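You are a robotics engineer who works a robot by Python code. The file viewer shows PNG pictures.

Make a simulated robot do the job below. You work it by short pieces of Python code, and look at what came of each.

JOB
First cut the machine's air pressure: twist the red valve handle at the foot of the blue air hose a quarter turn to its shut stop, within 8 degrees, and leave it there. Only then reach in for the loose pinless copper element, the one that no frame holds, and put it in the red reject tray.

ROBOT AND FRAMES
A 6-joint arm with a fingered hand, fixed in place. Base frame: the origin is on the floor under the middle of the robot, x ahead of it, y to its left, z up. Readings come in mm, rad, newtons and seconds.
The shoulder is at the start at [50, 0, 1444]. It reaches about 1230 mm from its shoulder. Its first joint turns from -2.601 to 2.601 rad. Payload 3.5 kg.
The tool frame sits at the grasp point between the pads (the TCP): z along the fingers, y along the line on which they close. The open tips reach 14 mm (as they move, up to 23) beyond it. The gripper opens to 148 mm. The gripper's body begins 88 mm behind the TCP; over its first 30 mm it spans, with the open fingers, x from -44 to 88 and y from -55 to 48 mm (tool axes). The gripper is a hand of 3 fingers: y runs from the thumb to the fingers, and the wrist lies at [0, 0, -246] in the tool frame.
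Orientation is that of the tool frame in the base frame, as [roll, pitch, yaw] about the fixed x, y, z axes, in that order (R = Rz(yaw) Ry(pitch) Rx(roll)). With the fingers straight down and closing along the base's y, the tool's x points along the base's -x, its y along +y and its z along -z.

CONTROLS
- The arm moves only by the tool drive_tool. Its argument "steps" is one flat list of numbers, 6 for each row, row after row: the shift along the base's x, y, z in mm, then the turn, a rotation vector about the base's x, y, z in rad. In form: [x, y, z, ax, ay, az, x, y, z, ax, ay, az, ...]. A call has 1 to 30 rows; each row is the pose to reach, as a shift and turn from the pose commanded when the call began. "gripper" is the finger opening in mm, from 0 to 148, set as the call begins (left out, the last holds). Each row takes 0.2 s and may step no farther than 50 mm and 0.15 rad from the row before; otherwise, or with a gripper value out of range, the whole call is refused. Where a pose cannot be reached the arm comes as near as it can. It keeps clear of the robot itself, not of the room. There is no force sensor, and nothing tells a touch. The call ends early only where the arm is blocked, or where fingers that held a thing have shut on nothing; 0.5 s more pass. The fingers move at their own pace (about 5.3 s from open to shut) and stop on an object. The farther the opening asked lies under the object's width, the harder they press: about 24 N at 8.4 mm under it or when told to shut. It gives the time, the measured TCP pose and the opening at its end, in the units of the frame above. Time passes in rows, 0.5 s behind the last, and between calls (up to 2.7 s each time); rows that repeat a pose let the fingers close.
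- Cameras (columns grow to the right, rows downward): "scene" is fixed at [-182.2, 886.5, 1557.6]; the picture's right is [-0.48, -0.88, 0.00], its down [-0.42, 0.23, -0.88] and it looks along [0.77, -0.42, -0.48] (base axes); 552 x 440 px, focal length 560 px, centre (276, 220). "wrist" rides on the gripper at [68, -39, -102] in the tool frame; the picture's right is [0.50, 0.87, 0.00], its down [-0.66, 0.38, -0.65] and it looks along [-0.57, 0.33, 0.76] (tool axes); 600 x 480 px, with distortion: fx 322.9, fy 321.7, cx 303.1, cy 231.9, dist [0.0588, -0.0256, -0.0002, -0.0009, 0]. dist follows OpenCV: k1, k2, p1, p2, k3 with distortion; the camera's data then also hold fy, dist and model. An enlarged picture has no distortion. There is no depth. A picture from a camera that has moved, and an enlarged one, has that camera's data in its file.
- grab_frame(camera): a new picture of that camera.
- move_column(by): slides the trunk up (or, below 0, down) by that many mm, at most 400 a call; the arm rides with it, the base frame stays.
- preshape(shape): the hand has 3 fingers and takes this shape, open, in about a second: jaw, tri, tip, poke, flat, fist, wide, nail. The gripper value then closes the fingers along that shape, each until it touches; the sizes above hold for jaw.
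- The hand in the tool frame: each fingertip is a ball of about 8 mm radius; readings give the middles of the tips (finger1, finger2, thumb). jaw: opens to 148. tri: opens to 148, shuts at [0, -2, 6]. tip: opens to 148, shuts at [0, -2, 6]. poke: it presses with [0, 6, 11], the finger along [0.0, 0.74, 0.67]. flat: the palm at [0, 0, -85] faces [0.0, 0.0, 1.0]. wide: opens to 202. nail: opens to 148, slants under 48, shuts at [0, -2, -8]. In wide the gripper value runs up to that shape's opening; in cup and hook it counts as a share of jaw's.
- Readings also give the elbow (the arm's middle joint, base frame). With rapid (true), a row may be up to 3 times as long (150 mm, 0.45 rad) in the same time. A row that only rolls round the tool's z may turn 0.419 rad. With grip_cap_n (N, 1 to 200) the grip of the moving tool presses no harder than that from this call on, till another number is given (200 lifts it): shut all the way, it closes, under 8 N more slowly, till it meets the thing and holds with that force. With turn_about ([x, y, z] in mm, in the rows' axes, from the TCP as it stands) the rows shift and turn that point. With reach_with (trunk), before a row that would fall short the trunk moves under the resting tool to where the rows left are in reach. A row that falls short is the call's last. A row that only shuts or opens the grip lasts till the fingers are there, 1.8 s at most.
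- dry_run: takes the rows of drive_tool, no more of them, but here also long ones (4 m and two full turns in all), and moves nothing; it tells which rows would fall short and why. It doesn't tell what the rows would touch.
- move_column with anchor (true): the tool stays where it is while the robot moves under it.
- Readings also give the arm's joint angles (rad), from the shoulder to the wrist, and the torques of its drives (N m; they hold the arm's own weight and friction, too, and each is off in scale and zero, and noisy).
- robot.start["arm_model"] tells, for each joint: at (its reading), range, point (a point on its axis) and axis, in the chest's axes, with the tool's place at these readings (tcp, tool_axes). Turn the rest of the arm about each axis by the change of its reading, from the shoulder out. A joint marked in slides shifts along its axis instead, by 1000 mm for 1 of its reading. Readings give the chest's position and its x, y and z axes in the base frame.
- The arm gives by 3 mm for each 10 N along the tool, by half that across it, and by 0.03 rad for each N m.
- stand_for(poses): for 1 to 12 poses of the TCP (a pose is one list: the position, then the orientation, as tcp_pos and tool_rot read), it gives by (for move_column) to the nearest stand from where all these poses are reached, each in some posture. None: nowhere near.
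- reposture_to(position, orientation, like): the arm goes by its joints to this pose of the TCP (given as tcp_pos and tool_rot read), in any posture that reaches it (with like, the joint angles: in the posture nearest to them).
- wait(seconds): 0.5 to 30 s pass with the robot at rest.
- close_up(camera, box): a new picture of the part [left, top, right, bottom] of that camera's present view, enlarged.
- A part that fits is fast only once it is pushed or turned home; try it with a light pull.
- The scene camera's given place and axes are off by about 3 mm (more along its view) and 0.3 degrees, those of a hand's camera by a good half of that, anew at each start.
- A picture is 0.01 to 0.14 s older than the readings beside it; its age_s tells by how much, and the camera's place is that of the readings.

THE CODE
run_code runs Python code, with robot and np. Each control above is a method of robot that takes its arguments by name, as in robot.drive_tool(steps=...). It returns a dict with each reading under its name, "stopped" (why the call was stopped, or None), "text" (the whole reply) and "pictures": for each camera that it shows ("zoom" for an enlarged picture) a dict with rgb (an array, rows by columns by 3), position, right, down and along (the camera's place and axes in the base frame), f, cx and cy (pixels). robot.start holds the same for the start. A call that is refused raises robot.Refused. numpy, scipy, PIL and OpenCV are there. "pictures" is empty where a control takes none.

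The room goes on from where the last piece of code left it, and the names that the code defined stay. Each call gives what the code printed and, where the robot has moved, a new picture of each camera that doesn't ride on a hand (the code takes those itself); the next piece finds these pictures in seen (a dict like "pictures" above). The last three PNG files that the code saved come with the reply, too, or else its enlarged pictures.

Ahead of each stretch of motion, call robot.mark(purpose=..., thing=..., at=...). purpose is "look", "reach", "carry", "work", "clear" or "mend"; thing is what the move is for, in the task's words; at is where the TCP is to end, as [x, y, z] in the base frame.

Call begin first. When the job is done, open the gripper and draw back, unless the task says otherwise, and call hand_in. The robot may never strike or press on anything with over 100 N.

Request:
begin()

```text
The code runs in /workdir/runs/start0.
clock: 0.0
tcp_pos: [87.0, 497.6, 1198.0]
tool_rot: [-3.141, -0.001, 3.141]
finger_gap: 148.0
shape: jaw
fingertips: [[71.2, 40.8, 5.4], [-71.7, 41.4, 6.0], [0.4, -81.6, 6.4]]
joint angles: [-1.496, 0.0, 0.03, 0.03, 0.0, -1.571, -0.075]
joint torques: [-0.13, 0.09, 0.18, 0.31, 0.04, -0.04, 0.02]
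elbow: [77.6, 399.1, 1443.9]
trunk travel left (down, up): [-959.0, 11.0]
chest position: [-0.1, 1.5, 1443.8]
chest axes: [[1.0, -0.0002, 0.0], [0.0002, 1.0, -0.0001], [0.0, 0.0001, 1.0]]
at 0 s; pictures: scene
```

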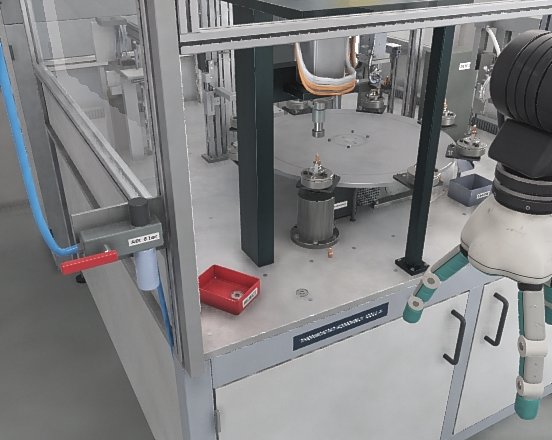

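```python
import json
from PIL import Image
print({k:v for k,v in robot.start.items() if k not in('pictures','text')})
def save(p,name,s=1):
    im=Image.fromarray(np.asarray(p['rgb']).astype('uint8'))
    if s!=1: im=im.resize((im.width*s,im.height*s),Image.LANCZOS)
    im.save(name)
def info(p): return {k:v for k,v in p.items() if k!='rgb'}
sc=robot.grab_frame(camera='scene')['pictures']['scene']
print(info(sc))
save(sc,'sc.png',2)
z1=robot.close_up(camera='scene',box=[40,180,190,300])['pictures']['zoom'];print(info(z1),z1['rgb'].shape)
save(z1,'z1.png')
w=robot.grab_frame(camera='wrist')['pictures']['wrist'];print(info(w))
save(w,'w.png')
```

```text
{'stopped': None, 'clock': 0.0, 'tcp_pos': [87.0, 497.6, 1198.0], 'tool_rot': [-3.141, -0.001, 3.141], 'finger_gap': 148.0, 'shape': 'jaw', 'fingertips': [[71.2, 40.8, 5.4], [-71.7, 41.4, 6.0], [0.4, -81.6, 6.4]], 'joint angles': [-1.496, 0.0, 0.03, 0.03, 0.0, -1.571, -0.075], 'joint torques': [-0.13, 0.09, 0.18, 0.31, 0.04, -0.04, 0.02], 'elbow': [77.6, 399.1, 1443.9], 'trunk travel left (down, up)': [-959.0, 11.0], 'chest position': [-0.1, 1.5, 1443.8], 'chest axes': [[1.0, -0.0002, 0.0], [0.0002, 1.0, -0.0001], [0.0, 0.0001, 1.0]], 'arm_model': {'at': [-1.49557, 0.0, 0.02967, 0.02967, 0.0, -1.5708, -0.07505], 'range': [[-2.56563, 2.56563], [0.0, 0.0], [0.0, 0.27925], [0.0, 0.27925], [-2.86234, 2.86234], [-2.00713, 2.00713], [-3.00197, 3.00197]], 'point': [[50.0, -0.2, -109.9], [50.0, -0.2, 0.1], [76.3, 348.5, 0.1], [80.0, 398.0, 0.1], [80.0, 398.0, 0.1], [87.5, 497.8, 0.1], [87.5, 497.8, -64.9]], 'axis': [[0.0, 0.0001, -1.0], [0.0, 0.0, 0.0], [0.0751, 0.9972, 0.0001], [0.0751, 0.9972, 0.0001], [0.0751, 0.9972, 0.0001], [0.9972, -0.0751, 0.0], [0.0, 0.0001, -1.0]], 'slides': [False, False, True, True, False, False, False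], 'tcp': [87.6, 497.8, -245.5], 'tool_axes': [[-1.0, 0.0002, 0.0], [0.0002, 1.0, 0.0001], [0.0, 0.0001, -1.0]]}}
{'position': array([-182.2,  886.5, 1557.6]), 'right': array([-0.4784, -0.8781,  0.    ]), 'down': array([-0.4178,  0.2276, -0.8796]), 'along': array([ 0.7724, -0.4208, -0.4758]), 'f': 559.5, 'cx': 276.0, 'cy': 220.0, 'age_s': 0.04}
{'position': array([-182.2,  886.5, 1557.6]), 'right': array([-0.4784, -0.8781,  0.    ]), 'down': array([-0.4178,  0.2276, -0.8796]), 'along': array([ 0.7724, -0.4208, -0.4758]), 'f': 2051.3, 'cx': 866.3, 'cy': 146.7, 'age_s': 0.04} (440, 552, 3)
{'position': array([  20.3,  458.3, 1299.6]), 'right': array([-4.992e-01,  8.665e-01,  6.000e-04]), 'down': array([0.6565, 0.3778, 0.6529]), 'along': array([ 0.5655,  0.3264, -0.7575]), 'f': 322.9, 'cx': 303.1, 'cy': 231.9, 'fy': 321.7, 'dist': array([ 0.0588, -0.0256, -0.0002, -0.0009,  0.    ]), 'model': 'radial', 'age_s': 0.032}
at 0 s; pictures: sc.png, z1.png, w.png
```

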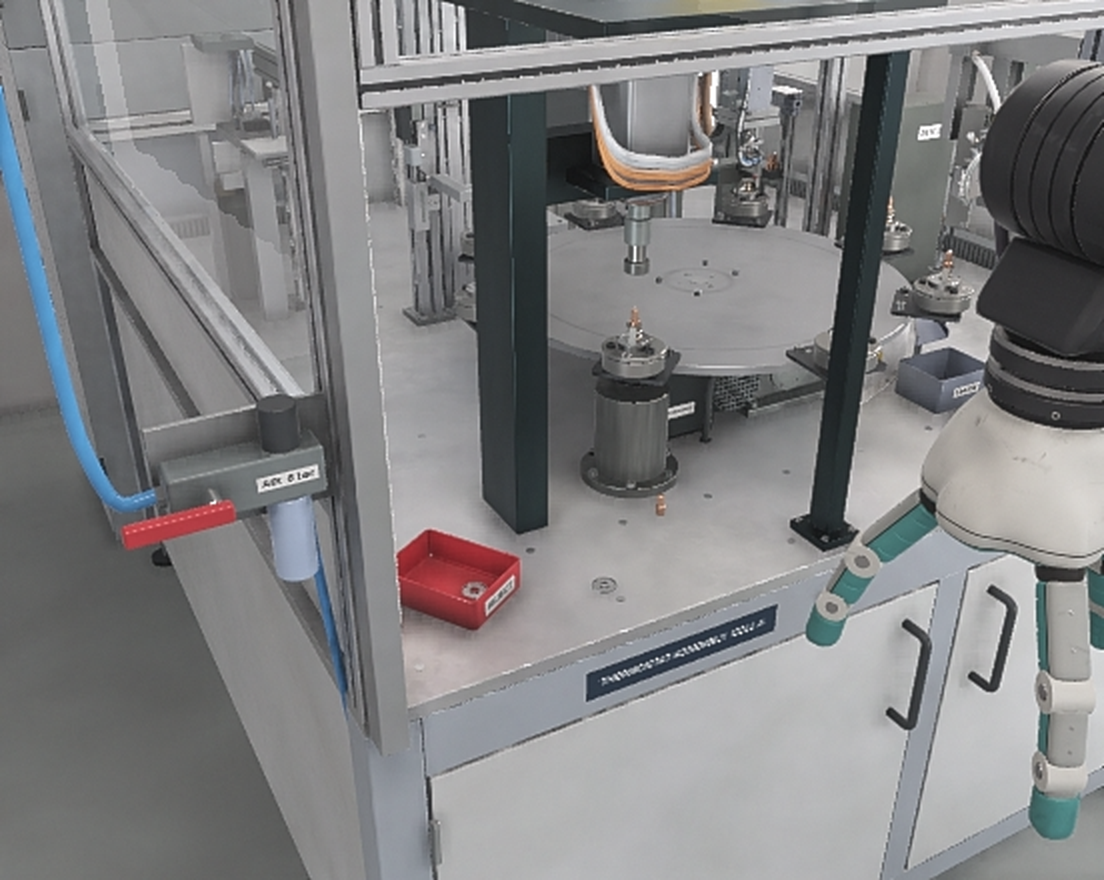

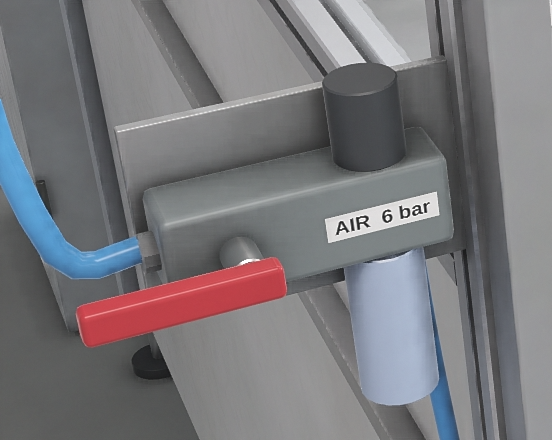

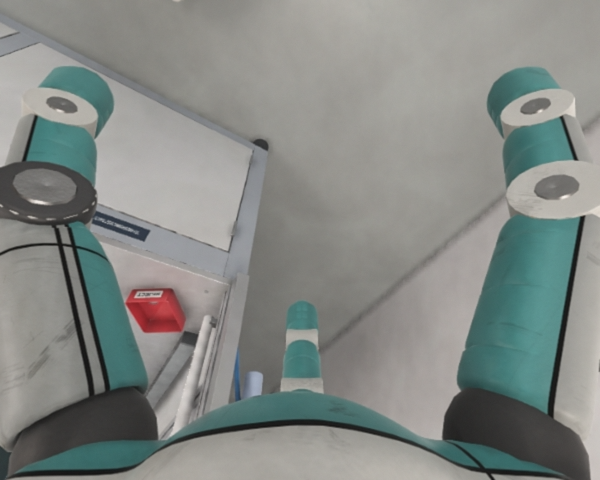

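```python
z2=robot.close_up(camera='scene',box=[280,215,372,310])['pictures']['zoom'];print(info(z2),z2['rgb'].shape)
save(z2,'z2.png',2)
z3=robot.close_up(camera='scene',box=[180,240,290,330])['pictures']['zoom'];print(info(z3),z3['rgb'].shape)
save(z3,'z3.png',2)
z4=robot.close_up(camera='wrist',box=[90,200,290,440])['pictures']['zoom'];print(info(z4),z4['rgb'].shape)
save(z4,'z4.png',2)
for st in ([0,0,-30,0,0,0],[0,0,-100,0,0,0],[0,0,-300,0,0,0],[100,0,0,0,0,0],[0,0,0,0,-1.57,0]):
    print(st,robot.dry_run(steps=st)['text'])
```

```text
{'position': array([-182.2,  886.5, 1557.6]), 'right': array([-0.4784, -0.8781,  0.    ]), 'down': array([-0.4178,  0.2276, -0.8796]), 'along': array([ 0.7724, -0.4208, -0.4758]), 'f': 2591.2, 'cx': 44.4, 'cy': 23.2, 'age_s': 0.04} (440, 552, 3)
{'position': array([-182.2,  886.5, 1557.6]), 'right': array([-0.4784, -0.8781,  0.    ]), 'down': array([-0.4178,  0.2276, -0.8796]), 'along': array([ 0.7724, -0.4208, -0.4758]), 'f': 2735.1, 'cx': 476.4, 'cy': -97.8, 'age_s': 0.04} (440, 552, 3)
{'position': array([  20.3,  458.3, 1299.6]), 'right': array([-4.992e-01,  8.665e-01,  6.000e-04]), 'down': array([0.6565, 0.3778, 0.6529]), 'along': array([ 0.5655,  0.3264, -0.7575]), 'f': 652.5, 'cx': 523.4, 'cy': 64.4, 'age_s': 0.032} (479, 600, 3)
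[0, 0, -30, 0, 0, 0] would fall short: row 1 (row 1: the arm can't take that pose from this posture; short by 30.0 mm and 0.0 rad; no clear posture reaches the last pose from here; with reach_with the robot looks for a place from which the rows are in reach)
fingertips at the last pose, as now bent (base frame): [[17.0, 539.0, 1162.0], [159.0, 539.0, 1162.0], [88.0, 416.0, 1162.0]]
[0, 0, -100, 0, 0, 0] would fall short: row 1 (row 1: the arm can't take that pose from this posture; short by 99.0 mm and 0.0 rad; the last pose is in reach with the trunk moved by -100.0 mm; with reach_with the robot looks for a place from which the rows are in reach)
fingertips at the last pose, as now bent (base frame): [[17.0, 539.0, 1092.0], [159.0, 539.0, 1092.0], [88.0, 416.0, 1092.0]]
[0, 0, -300, 0, 0, 0] would fall short: row 1 (row 1: the arm can't take that pose from this posture; short by 299.0 mm and 0.0 rad; the last pose is in reach with the trunk moved by -300.0 mm; with reach_with the robot looks for a place from which the rows are in reach)
fingertips at the last pose, as now bent (base frame): [[17.0, 539.0, 892.0], [159.0, 539.0, 892.0], [88.0, 416.0, 892.0]]
[100, 0, 0, 0, 0, 0] every row is in reach
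fingertips at the last pose, as now bent (base frame): [[117.0, 539.0, 1192.0], [259.0, 539.0, 1192.0], [188.0, 416.0, 1192.0]]
[0, 0, 0, 0, -1.57, 0] would fall short: row 1 (row 1: the arm can't take that pose from this posture; short by 2.0 mm and 1.431 rad; no clear posture reaches the last pose from here; with reach_with the robot looks for a place from which the rows are in reach)
fingertips at the last pose, as now bent (base frame): [[93.0, 539.0, 1127.0], [94.0, 539.0, 1269.0], [94.0, 416.0, 1198.0]]
at 0 s; pictures: scene, z2.png, z3.png, z4.png
```

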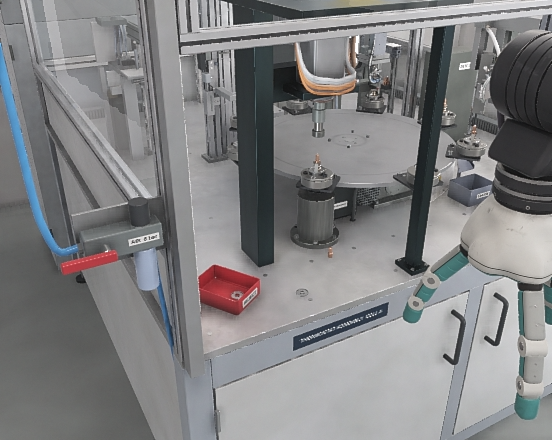

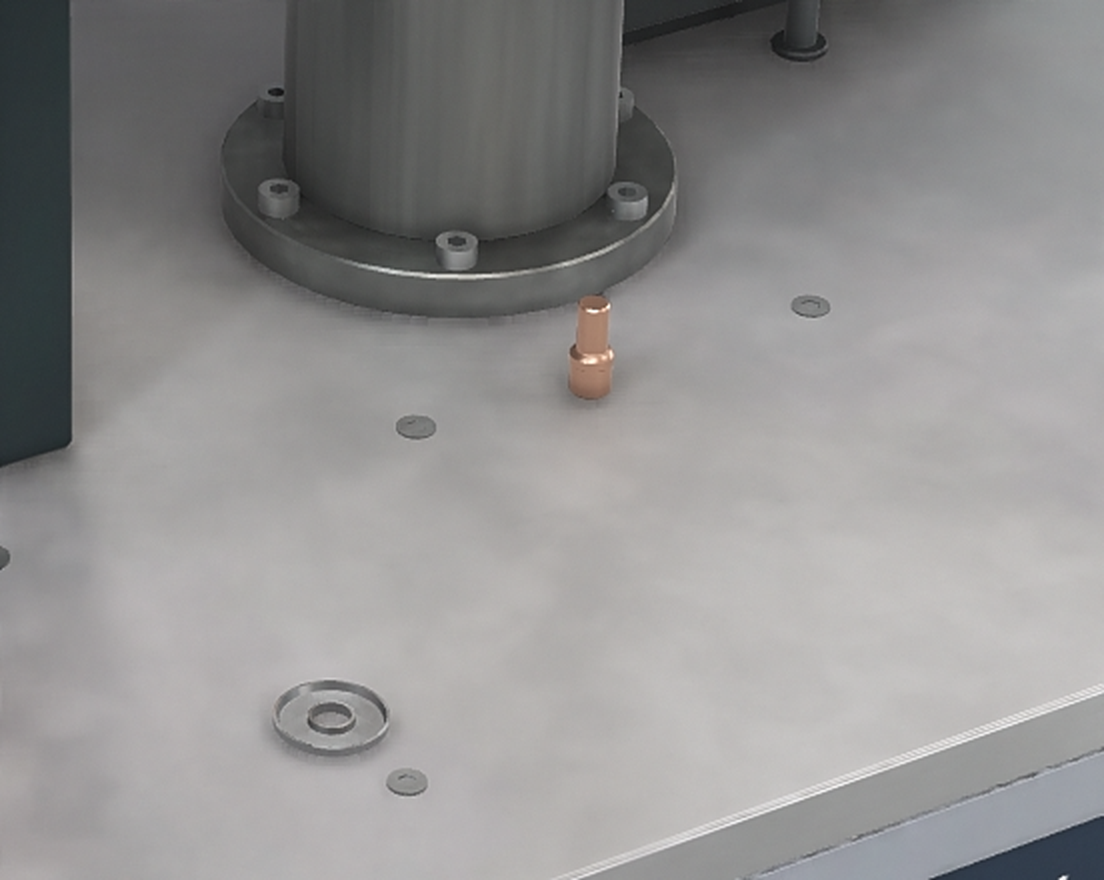

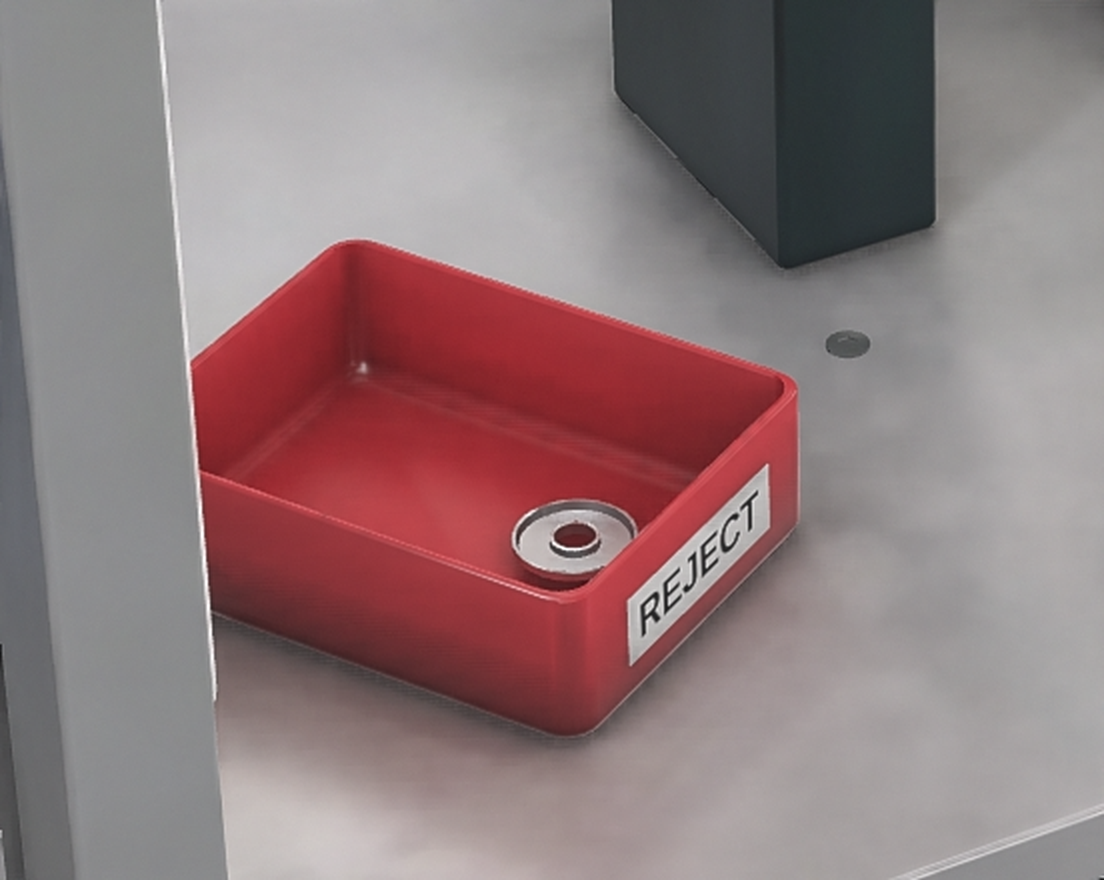

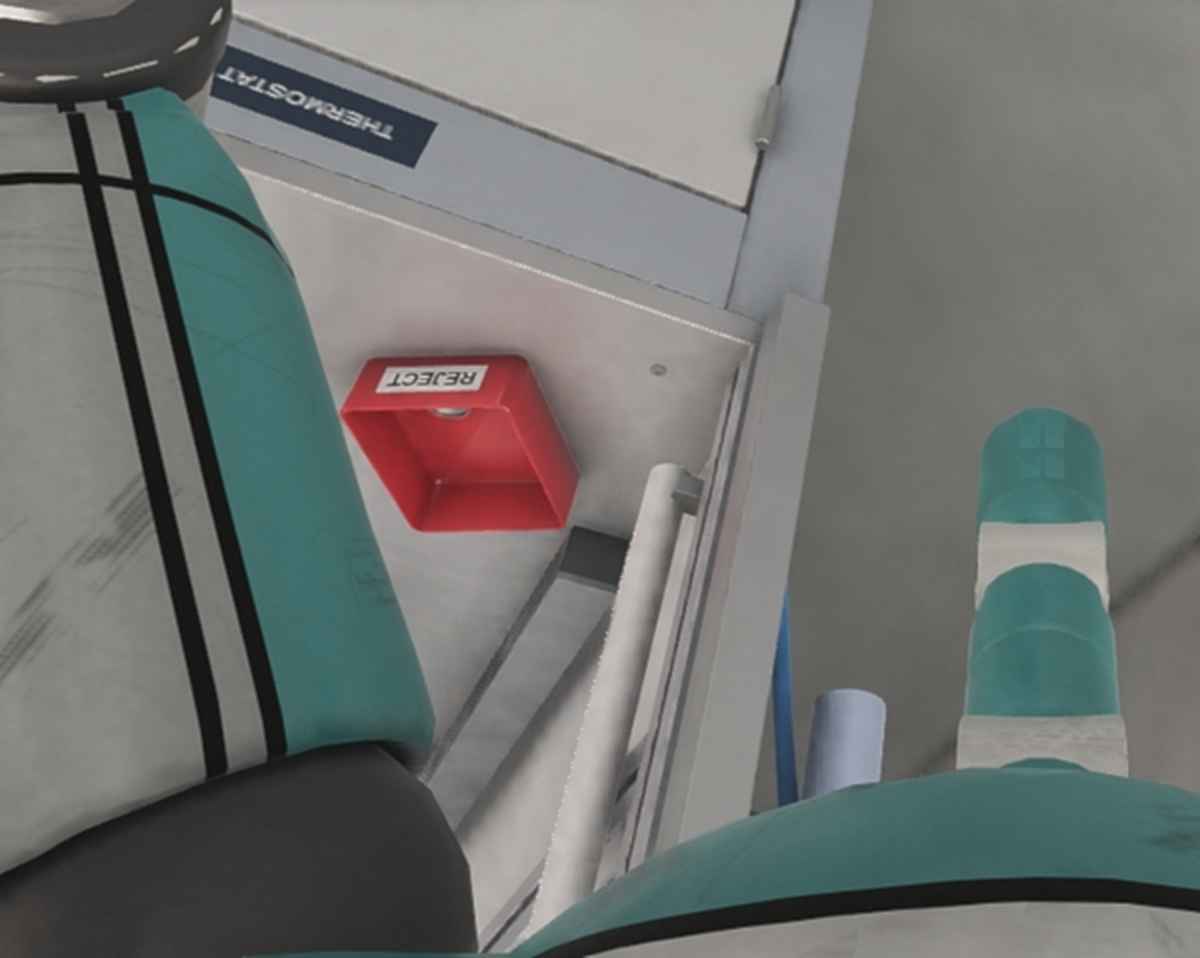

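```python
import cv2
from scipy.spatial.transform import Rotation as Rot
np.set_printoptions(precision=1,suppress=True)
def ray(p,u,v,s=1):
    u=(u+0.5)/s-0.5; v=(v+0.5)/s-0.5
    if 'dist' in p and p['dist'] is not None:
        K=np.array([[p['f'],0,p['cx']],[0,p.get('fy',p['f']),p['cy']],[0,0,1]])
        x,y=cv2.undistortPoints(np.array([[[u,v]]],float),K,np.array(p['dist']))[0,0]
    else:
        x=(u-p['cx'])/p['f'];y=(v-p['cy'])/p.get('fy',p['f'])
    d=x*np.array(p['right'])+y*np.array(p['down'])+np.array(p['along'])
    return np.array(p['position'],float),d/np.linalg.norm(d)
def tri(*rs):
    A=np.zeros((3,3));b=np.zeros(3)
    for o,d in rs:
        M=np.eye(3)-np.outer(d,d);A+=M;b+=M@o
    X=np.linalg.solve(A,b)
    return X,[round(float(np.linalg.norm(np.cross(X-o,d))),1) for o,d in rs]
def hit(r,ax,val):
    o,d=r;return o+d*(val-o[ax])/d[ax]
def proj(p,X,s=1):
    d=np.array(X,float)-p['position'];z=d@p['along'];x=d@p['right']/z;y=d@p['down']/z
    if 'dist' in p and p['dist'] is not None:
        k1,k2,p1,p2,k3=p['dist'];r2=x*x+y*y;f=1+k1*r2+k2*r2*r2
        x,y=x*f+2*p1*x*y+p2*(r2+2*x*x),y*f+p1*(r2+2*y*y)+2*p2*x*y
    return np.array([(x*p['f']+p['cx']+.5)*s-.5,(y*p.get('fy',p['f'])+p['cy']+.5)*s-.5])
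for a,b in [((628,600),(480,390)),((769,464),(376,392)),((770,527),(386,367)),((630,666),(488,365)),((795,385),(342,410)),((575,600),(508,405)),((350,240),(418,530))]:
    print(tri(ray(z3,*a,2),ray(z4,*b,2)))
z5=robot.close_up(camera='scene',box=[160,290,330,430])['pictures']['zoom'];save(z5,'z5.png',2)
z6=robot.close_up(camera='scene',box=[55,195,170,295])['pictures']['zoom'];save(z6,'z6.png',2)
z7=robot.close_up(camera='wrist',box=[200,330,300,410])['pictures']['zoom'];save(z7,'z7.png',2)
```

```text
(array([720.3, 477.4, 820.2]), [1.0, 1.0])
(array([754.5, 424.9, 818.5]), [0.7, 0.7])
(array([756.9, 423.7, 798.7]), [0.7, 0.7])
(array([722.7, 476.3, 800.1]), [0.8, 0.8])
(array([766.6, 411.8, 828.8]), [0.9, 0.9])
(array([710.8, 494.4, 831.6]), [1.7, 1.7])
(array([873.7, 478.8, 828.8]), [1.0, 1.0])
at 0 s; pictures: z5.png, z6.png, z7.png
```

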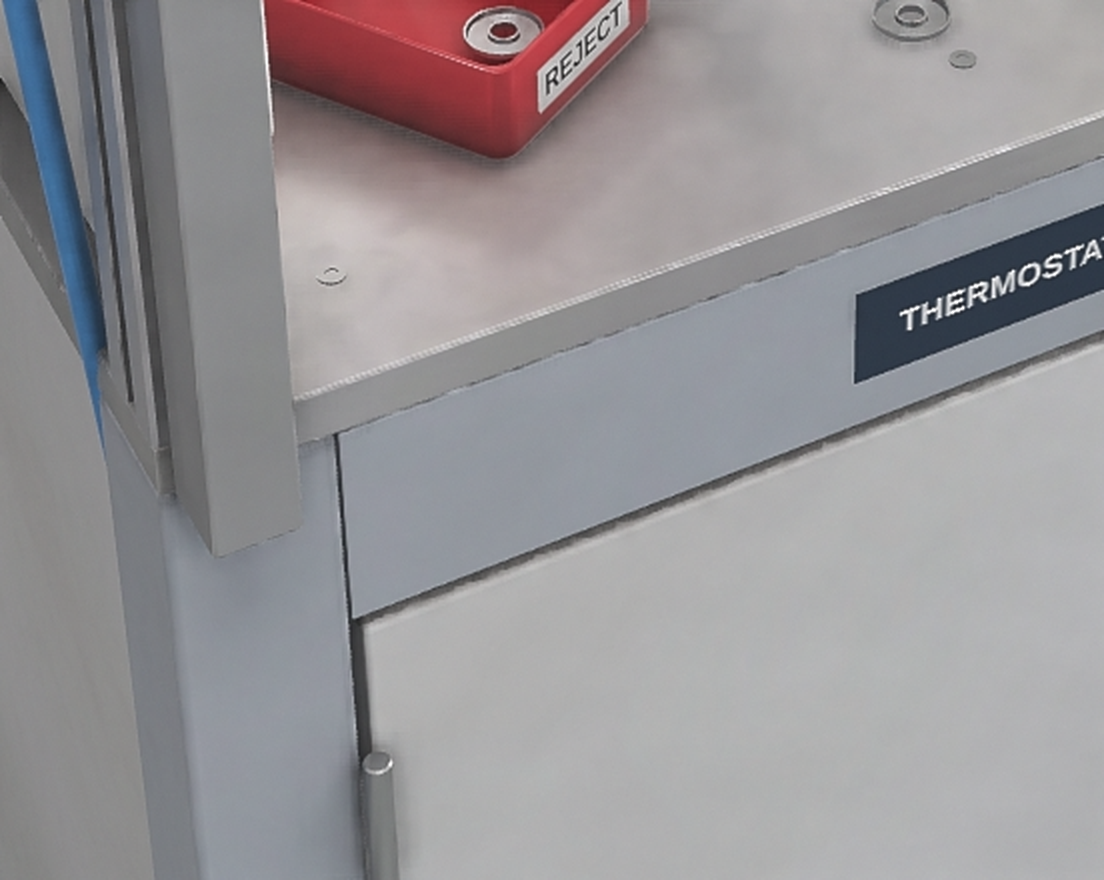

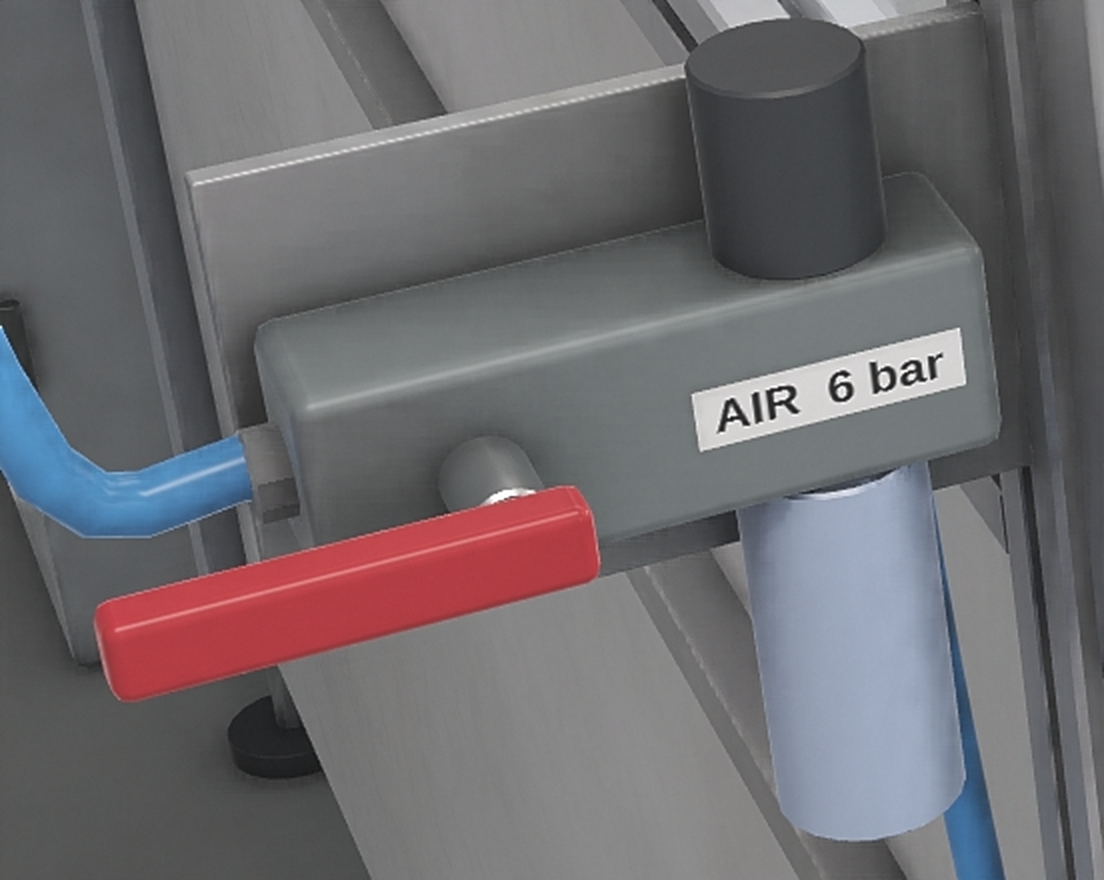

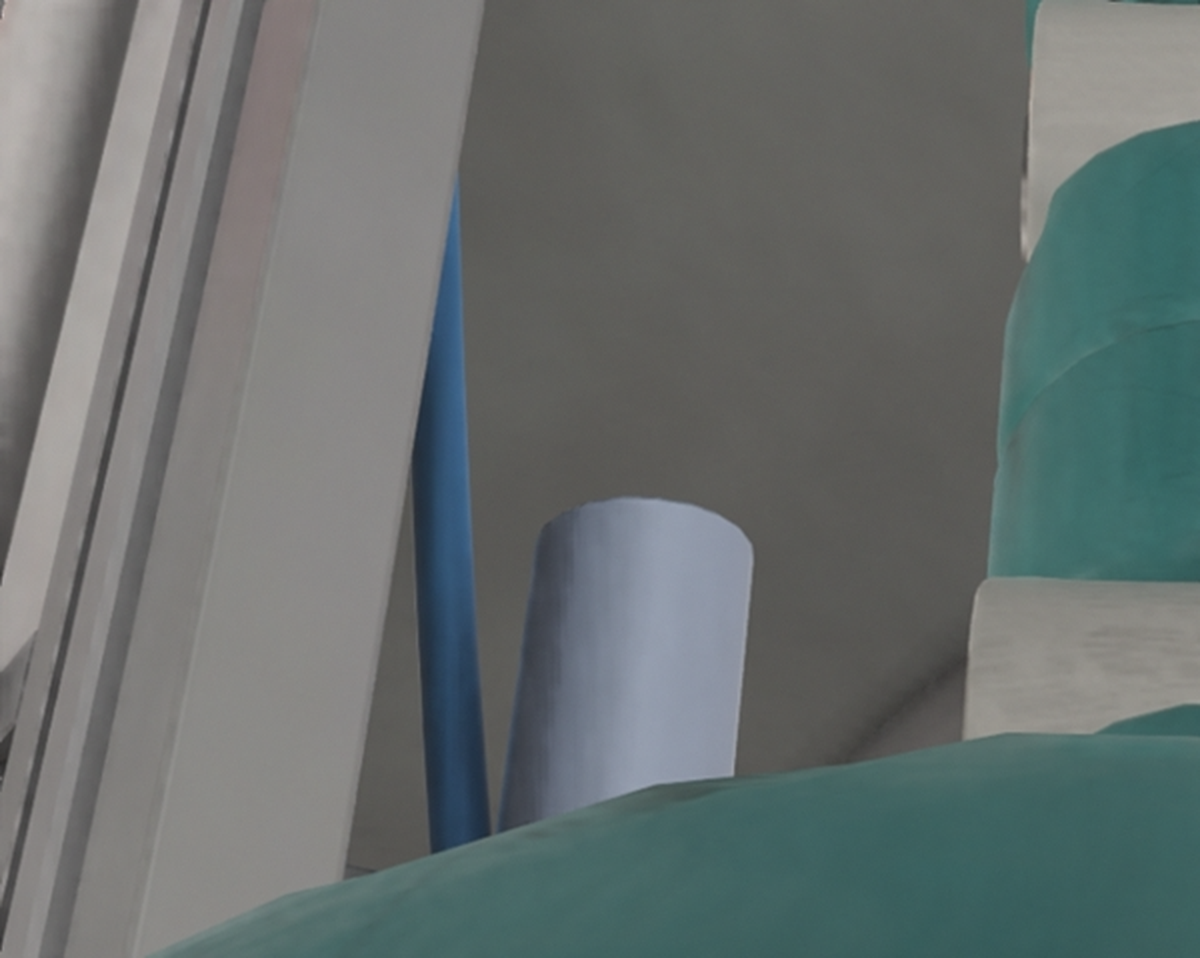

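```python
print('screw',tri(ray(z5,331,274,2),ray(z4,658,370,2)))
print('sign TL',tri(ray(z5,856,294,2),ray(z4,414,168,2)))
print('sign BL',tri(ray(z5,855,383,2),ray(z4,438,123,2)))
print('post bottom r',tri(ray(z5,302,527,2),ray(z4,787,293,2)))
print('post bottom l',tri(ray(z5,217,557,2),ray(z4,830,307,2)))
print('bowl bottom',tri(ray(z6,872,790,2),ray(z7,646,548,2)))
print('panel corner',tri(ray(z5,354,620,2),ray(z4,747,211,2)))
zt=780
for n,r in [('edge1',ray(z5,300,402,2)),('edge2',ray(z5,1100,113,2)),('edge3',ray(z2,1100,688,2)),('copper',ray(z2,590,386,2)),('washer',ray(z2,331,722,2)),('flange',ray(z2,450,200,2)),('col1',ray(z3,783,267,2)),('col2',ray(z3,936,224,2)),('col3',ray(z3,614,92,2)),('post2',ray(sc,822,540,2)),('traybot',ray(z3,572,738,2))]:
    print(n,hit(r,2,zt))
```

```text
screw (array([691.7, 568.7, 788.5]), [0.7, 0.7])
sign TL (array([638. , 396.3, 749.6]), [1.1, 1.1])
sign BL (array([637.9, 396.2, 709.8]), [0.7, 0.7])
post bottom r (array([605.3, 615.6, 770.7]), [0.0, 0.0])
post bottom l (array([605.9, 643.4, 769.8]), [0.6, 0.6])
bowl bottom (array([631.9, 696.2, 992. ]), [0.9, 0.9])
panel corner (array([640.9, 587.6, 684.8]), [1.2, 1.2])
edge1 [648.6 598.  780. ]
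edge2 [652.1 287.3 780. ]
edge3 [652.3 136.5 780. ]
copper [836.7 171.  780. ]
washer [734.1 317.4 780. ]
flange [944.  150.1 780. ]
col1 [880.8 357.5 780. ]
col2 [879.9 313.  780. ]
col3 [980.  358.5 780. ]
post2 [688.1  27.4 780. ]
traybot [730.4 487.9 780. ]
at 0 s; pictures: none, as the robot has not moved
```

```python
zt=789
for n,r in [('edge1',ray(z5,300,402,2)),('edge3',ray(z2,1100,688,2)),('copper',ray(z2,590,386,2)),('washer',ray(z2,331,722,2)),('flange',ray(z2,450,200,2)),('flangefront',ray(z2,450,318,2)),('col1',ray(z3,783,267,2)),('col2',ray(z3,936,224,2)),('col3',ray(z3,614,92,2)),('post2',ray(sc,822,530,2)),('traybot',ray(z3,572,738,2))]:
    print(n,hit(r,2,zt))
print('knob top',hit(ray(z6,775,57,2),0,632),'knob base',hit(ray(z6,797,236,2),0,632))
zb=hit(ray(z6,797,236,2),0,632)[2]
for n,uv in [('tl back',(258,326)),('tl front',(303,412)),('tr front',(980,248)),('tr back',(921,171))]:
    print(n,hit(ray(z6,*uv,2),2,zb))
for xf in (608,612):
  print(xf)
  for n,uv in [('lab tl',(692,394)),('lab tr',(960,328)),('lab br',(966,384)),('lab bl',(700,451)),('br',(999,437)),('stem base',(485,478))]:
    print(n,hit(ray(z6,*uv,2),0,xf))
for xf in (560,570,580):
  print(xf)
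  for n,uv in [('h tl',(108,637)),('h tr',(592,510)),('h br',(600,575)),('h bl',(122,703))]:
    print(n,hit(ray(z6,*uv,2),0,xf))
for n,uv in [('bar1',(362,108)),('bar2',(900,55)),('bar1top',(362,68))]:
    print(n,hit(ray(sc,*uv,2),0,640),hit(ray(sc,*uv,2),0,606))
z8=robot.close_up(camera='scene',box=[170,0,470,240])['pictures']['zoom'];save(z8,'z8.png',2)
z9=robot.close_up(camera='scene',box=[270,90,390,260])['pictures']['zoom'];save(z9,'z9.png',2)
z10=robot.close_up(camera='scene',box=[0,0,260,210])['pictures']['zoom'];save(z10,'z10.png',2)
```

```text
edge1 [639.  601.3 789. ]
edge3 [642.7 145.1 789. ]
copper [824.9 179.3 789. ]
washer [723.5 324.  789. ]
flange [931.  158.6 789. ]
flangefront [874.3 194.2 789. ]
col1 [868.5 363.6 789. ]
col2 [867.6 319.7 789. ]
col3 [966.6 364.7 789. ]
post2 [695.6  22.3 789. ]
traybot [719.8 492.6 789. ]
knob top [ 632.   696.2 1155.6] knob base [ 632.   696.5 1118.4]
tl back [ 645.3  791.7 1118.4]
tl front [ 610.3  791.1 1118.4]
tr front [ 611.2  668.  1118.4]
tr back [ 646.1  668.1 1118.4]
608
lab tl [ 608.   724.7 1104.5]
lab tr [ 608.   674.3 1104.6]
lab br [ 608.   674.4 1092.6]
lab bl [ 608.   724.7 1092.5]
br [ 608.   669.3 1079.6]
stem base [ 608.   763.  1097.9]
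612
lab tl [ 612.   723.8 1102.2]
lab tr [ 612.   673.2 1102.3]
lab br [ 612.   673.3 1090.2]
lab bl [ 612.   723.9 1090.1]
br [ 612.   668.2 1077.1]
stem base [ 612.   762.3 1095.6]
560
h tl [ 560.   833.5 1113.7]
h tr [ 560.   754.  1114.6]
h br [ 560.   754.3 1101.6]
h bl [ 560.   833.6 1100.8]
570
h tl [ 570.   832.8 1107.8]
h tr [ 570.   752.2 1108.6]
h br [ 570.   752.6 1095.5]
h bl [ 570.   832.9 1094.6]
580
h tl [ 580.   832.1 1101.8]
h tr [ 580.   750.4 1102.7]
h br [ 580.   750.8 1089.3]
h bl [ 580.   832.2 1088.5]
bar1 [ 640.   601.6 1377.3] [ 606.   613.3 1384.8]
bar2 [ 640.    59.9 1372.6] [ 606.    94.1 1380.2]
bar1top [ 640.   599.1 1406.1] [ 606.   611.  1412.3]
at 0 s; pictures: z8.png, z9.png, z10.png
```

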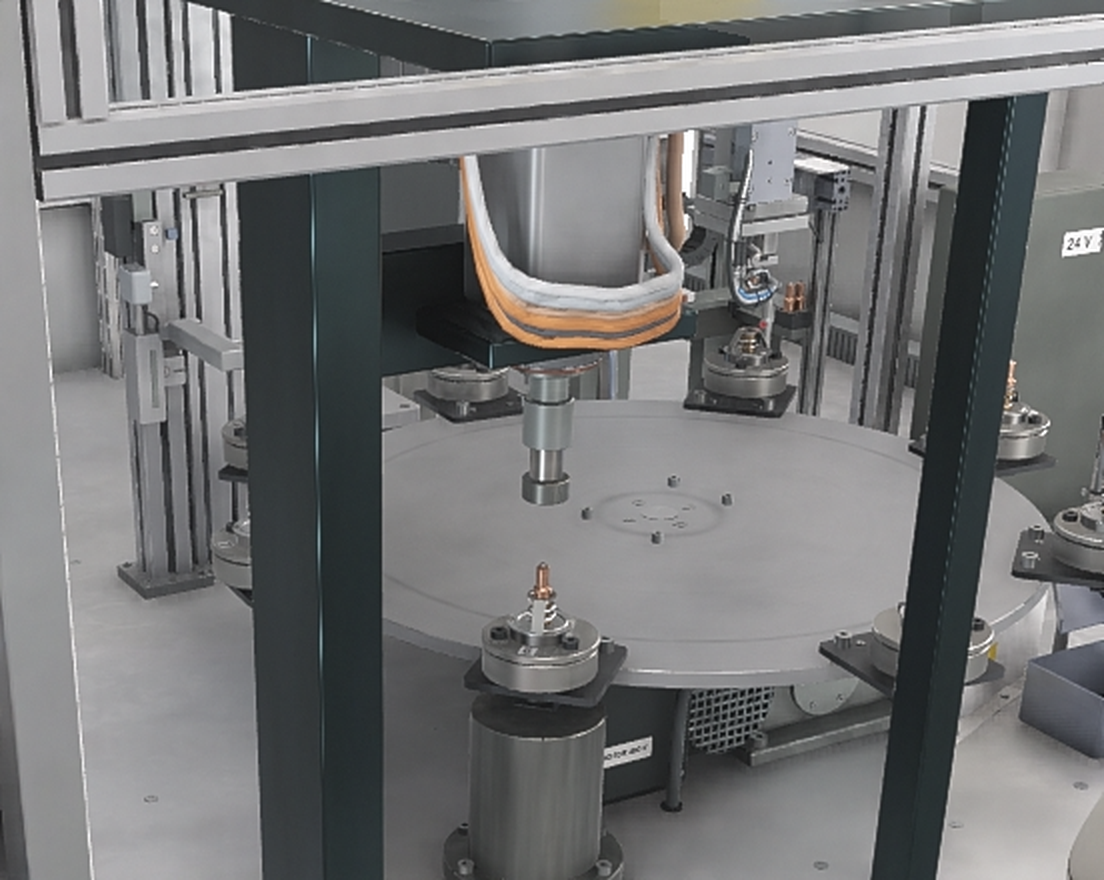

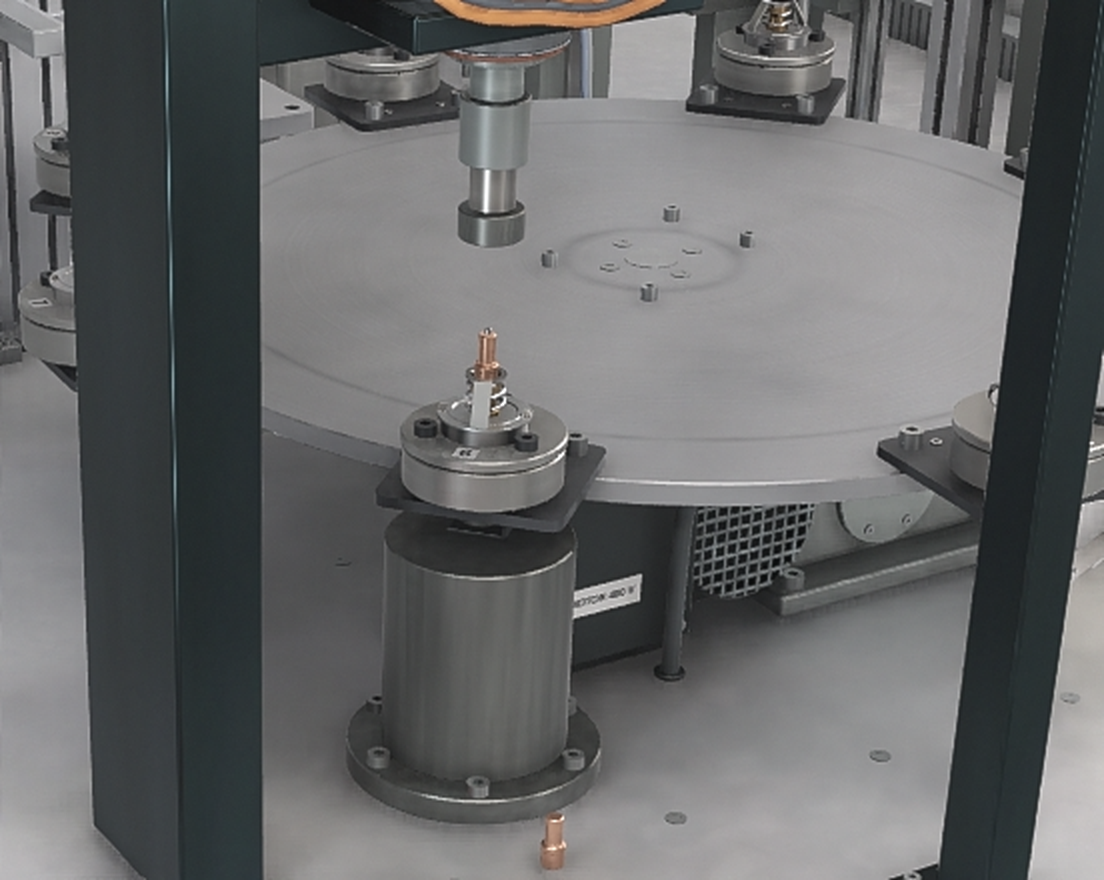

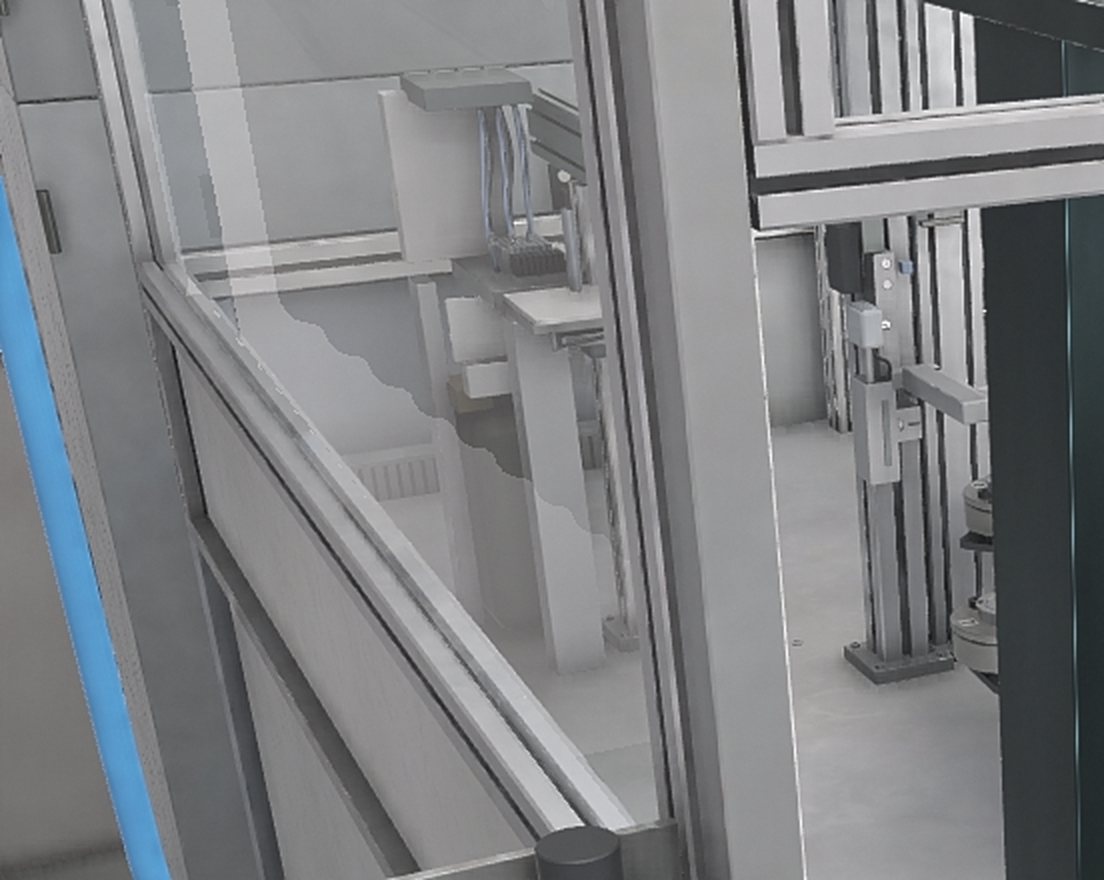

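```python
am=robot.start['arm_model']
L=245.8
def Rz(a): return Rot.from_rotvec([0,0,a]).as_matrix()
def Rx(a): return Rot.from_rotvec([a,0,0]).as_matrix()
def Ry(a): return Rot.from_rotvec([0,a,0]).as_matrix()
# state: psi (arm yaw), r (wrist radius), q4,q5,q6 ; h wrist height
def _R(psi,q4,q5,q6): return Rz(psi)@Rx(q4)@Ry(-q5)@Rx(q6)
C=_R(1.49557,0,-1.5708,-0.07505).T@np.diag([-1.,1,-1])
def fk(s,h):
    psi,r,q4,q5,q6=s
    R=_R(psi,q4,q5,q6)@C
    W=np.array([50+r*np.cos(psi),r*np.sin(psi),h])
    return W+L*R[:,2],R
def ik(P,R):
    W=np.array(P)-L*R[:,2];psi=np.arctan2(W[1],W[0]-50);r=np.hypot(W[1],W[0]-50)
    a,b,c=Rot.from_matrix(Rz(-psi)@R@C.T).as_euler('XYX')
    return np.array([psi,r,a,-b,c]),W[2]
def pose(rd): return np.array(rd['tcp_pos'],float),Rot.from_euler('xyz',rd['tool_rot']).as_matrix()
np.set_printoptions(precision=3,suppress=True)
print(C, ik(*pose(robot.start)))
def valve_pose(a,xt,piv,h,rho=40,off=-5,roll=0):
    # a: handle angle about +x (0 = pointing +y)
    e=Rx(a)@np.array([0,1.,0]);n=Rx(a)@np.array([0,0,1.])
    P=np.array([xt,piv[0],piv[1]])+rho*e+off*n
    dy=P[1]-piv[0];dz=P[2]-h
    z=np.array([np.sqrt(L*L-dy*dy-dz*dz),dy,dz])/L
    y=-n-(-n@z)*z;y/=np.linalg.norm(y)
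    R=np.c_[np.cross(y,z),y,z]@Rz(roll)
    return P,R
for a in (-90,-45,0,45,90):
    print(a,ik(*valve_pose(np.radians(a),582,(762.5,1097),1097)))
def rows_from(P0,R0,poses):
    out=[]
    for P,R in poses: out+=list(P-P0)+list(Rot.from_matrix(R@R0.T).as_rotvec())
    return [float(v) for v in out]
def stepsizes(P0,R0,poses):
    ps=[(P0,R0)]+list(poses)
    return max(np.linalg.norm(b[0]-a[0]) for a,b in zip(ps,ps[1:])),max(Rot.from_matrix(b[1]@a[1].T).magnitude() for a,b in zip(ps,ps[1:]))
def ease(n,k=0.25):
    t=(np.arange(n)+.5)/n;v=np.minimum(1,np.minimum(t,1-t)/k);return np.cumsum(v)/v.sum()
P0,R0=pose(robot.start);s0,h0=ik(P0,R0)
s1,_=ik(*valve_pose(0,500,(762.5,1097),1097))
path=[fk(s0+(s1-s0)*t,h0) for t in ease(20)]
print(s0,s1,stepsizes(P0,R0,path))
print(np.array([p for p,_ in path]))
print(robot.dry_run(steps=rows_from(P0,R0,path))['text'])
```

```text
[[ 0. -0.  1.]
 [ 1.  0. -0.]
 [-0.  1.  0.]] (array([  1.496, 499.137,   0.001,  -1.571,  -0.074]), np.float64(1443.7998339328487))
-90 (array([  1.208, 815.618,  -1.397,  -1.233,   3.08 ]), np.float64(1097.0))
-45 (array([  1.208, 815.618,  -1.426,  -1.11 ,  -2.416]), np.float64(1097.0))
0 (array([  1.208, 815.618,  -1.547,  -1.045,  -1.582]), np.float64(1097.0))
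45 (array([  1.208, 815.618,  -1.685,  -1.08 ,  -0.739]), np.float64(1097.0))
90 (array([  1.208, 815.618,  -1.747,  -1.193,   0.062]), np.float64(1097.0))
[  1.496 499.137   0.001  -1.571  -0.074] [  1.305 790.237  -1.548  -1.142  -1.58 ] (np.float64(41.16997597249437), 0.16500353598487416)
[[  90.366  499.997 1198.011]
 [ 100.498  507.142 1198.214]
 [ 117.476  518.896 1199.117]
 [ 141.366  535.032 1201.558]
 [ 172.117  555.246 1206.688]
 [ 206.056  577.038 1214.946]
 [ 239.448  598.179 1225.779]
 [ 271.993  618.739 1239.031]
 [ 303.416  638.797 1254.511]
 [ 333.471  658.442 1271.997]
 [ 361.945  677.769 1291.239]
 [ 388.661  696.88  1311.963]
 [ 413.479  715.875 1333.877]
 [ 436.3    734.855 1356.672]
 [ 457.068  753.917 1380.033]
 [ 473.99   771.218 1401.275]
 [ 486.001  784.809 1417.783]
 [ 493.976  794.605 1429.501]
 [ 498.523  800.521 1436.482]
 [ 500.     802.5   1438.8  ]]
every row is in reach
fingertips at the last pose, as now bent (base frame): [[517.0, 734.0, 1398.0], [494.0, 874.0, 1398.0], [508.0, 804.0, 1521.0]]
at 0 s; pictures: scene
```

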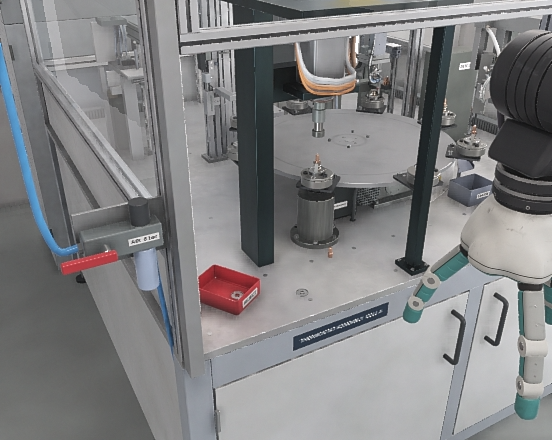

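```python
Pp,Rp=valve_pose(0,500,(762.5,1097),1097)
robot.mark(purpose='reach',thing='red valve handle',at=[582,802,1092])
r=robot.move_column(by=-347);print(r['text'])
h=h0-347
Pc=P0+np.array([0,0,-347.]);Rc=R0
path=[fk(s0+(s1-s0)*t,h) for t in ease(23)]
print(stepsizes(Pc,Rc,path))
def drive(path,**kw):
    global Pc,Rc,last
    r=robot.drive_tool(steps=rows_from(Pc,Rc,path),**kw)
    Pc,Rc=path[-1];last=r
    print(r['text']);P,R=pose(r)
    print('cmd',Pc,'err',P-Pc,Rot.from_matrix(R@Rc.T).as_rotvec(),'stopped',r['stopped'])
    return r
r=drive(path,gripper=64)
w1=robot.grab_frame(camera='wrist')['pictures']['wrist'];save(w1,'w1.png',2);print(info(w1))
```

```text
clock: 4.3
tcp_pos: [86.8, 498.3, 851.2]
tool_rot: [-3.141, -0.001, 3.141]
finger_gap: 148.0
shape: jaw
fingertips: [[71.2, 40.8, 5.4], [-71.7, 41.4, 6.0], [0.4, -81.6, 6.4]]
joint angles: [-1.496, 0.0, 0.03, 0.03, 0.0, -1.571, -0.075]
joint torques: [-0.04, 0.09, 0.18, 0.34, 0.04, -0.04, 0.01]
elbow: [81.8, 395.8, 1098.4]
trunk travel left (down, up): [-612.0, 358.0]
chest position: [0.4, -0.6, 1097.7]
chest axes: [[1.0, 0.0, 0.0], [0.0, 1.0, -0.0002], [0.0, 0.0002, 1.0]]
(np.float64(35.758421426075394), 0.14307971229527744)
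clock: 9.2
tcp_pos: [499.8, 803.7, 1091.4]
tool_rot: [-1.595, -0.001, -1.406]
finger_gap: 63.4
shape: jaw
fingertips: [[35.3, 20.7, 6.1], [-35.4, 19.9, 6.2], [0.2, -39.8, 5.8]]
joint angles: [-1.304, 0.0, 0.175, 0.175, -1.545, -1.14, -1.583]
joint torques: [0.41, 0.09, 0.06, 0.22, -0.96, -0.05, 0.01]
elbow: [232.1, 667.2, 1096.6]
joints allow a turn about the tool's z of: [4.538, -1.396]
trunk travel left (down, up): [-612.0, 358.0]
chest position: [0.4, -0.6, 1098.1]
chest axes: [[1.0, 0.0, 0.0], [0.0, 1.0, -0.0002], [0.0, 0.0002, 1.0]]
cmd [ 500.   802.5 1091.8] err [-0.2  1.2 -0.4] [-0.002  0.004  0.001] stopped None
{'position': array([ 412.2,  719.9, 1132.1]), 'right': array([ 0.062, -0.498, -0.865]), 'down': array([-0.761,  0.537, -0.364]), 'along': array([ 0.646,  0.681, -0.345]), 'f': 322.9, 'cx': 303.1, 'cy': 231.9, 'fy': 321.7, 'dist': array([ 0.059, -0.026, -0.   , -0.001,  0.   ]), 'model': 'radial', 'age_s': 0.047}
at 9 s; pictures: scene, w1.png
```

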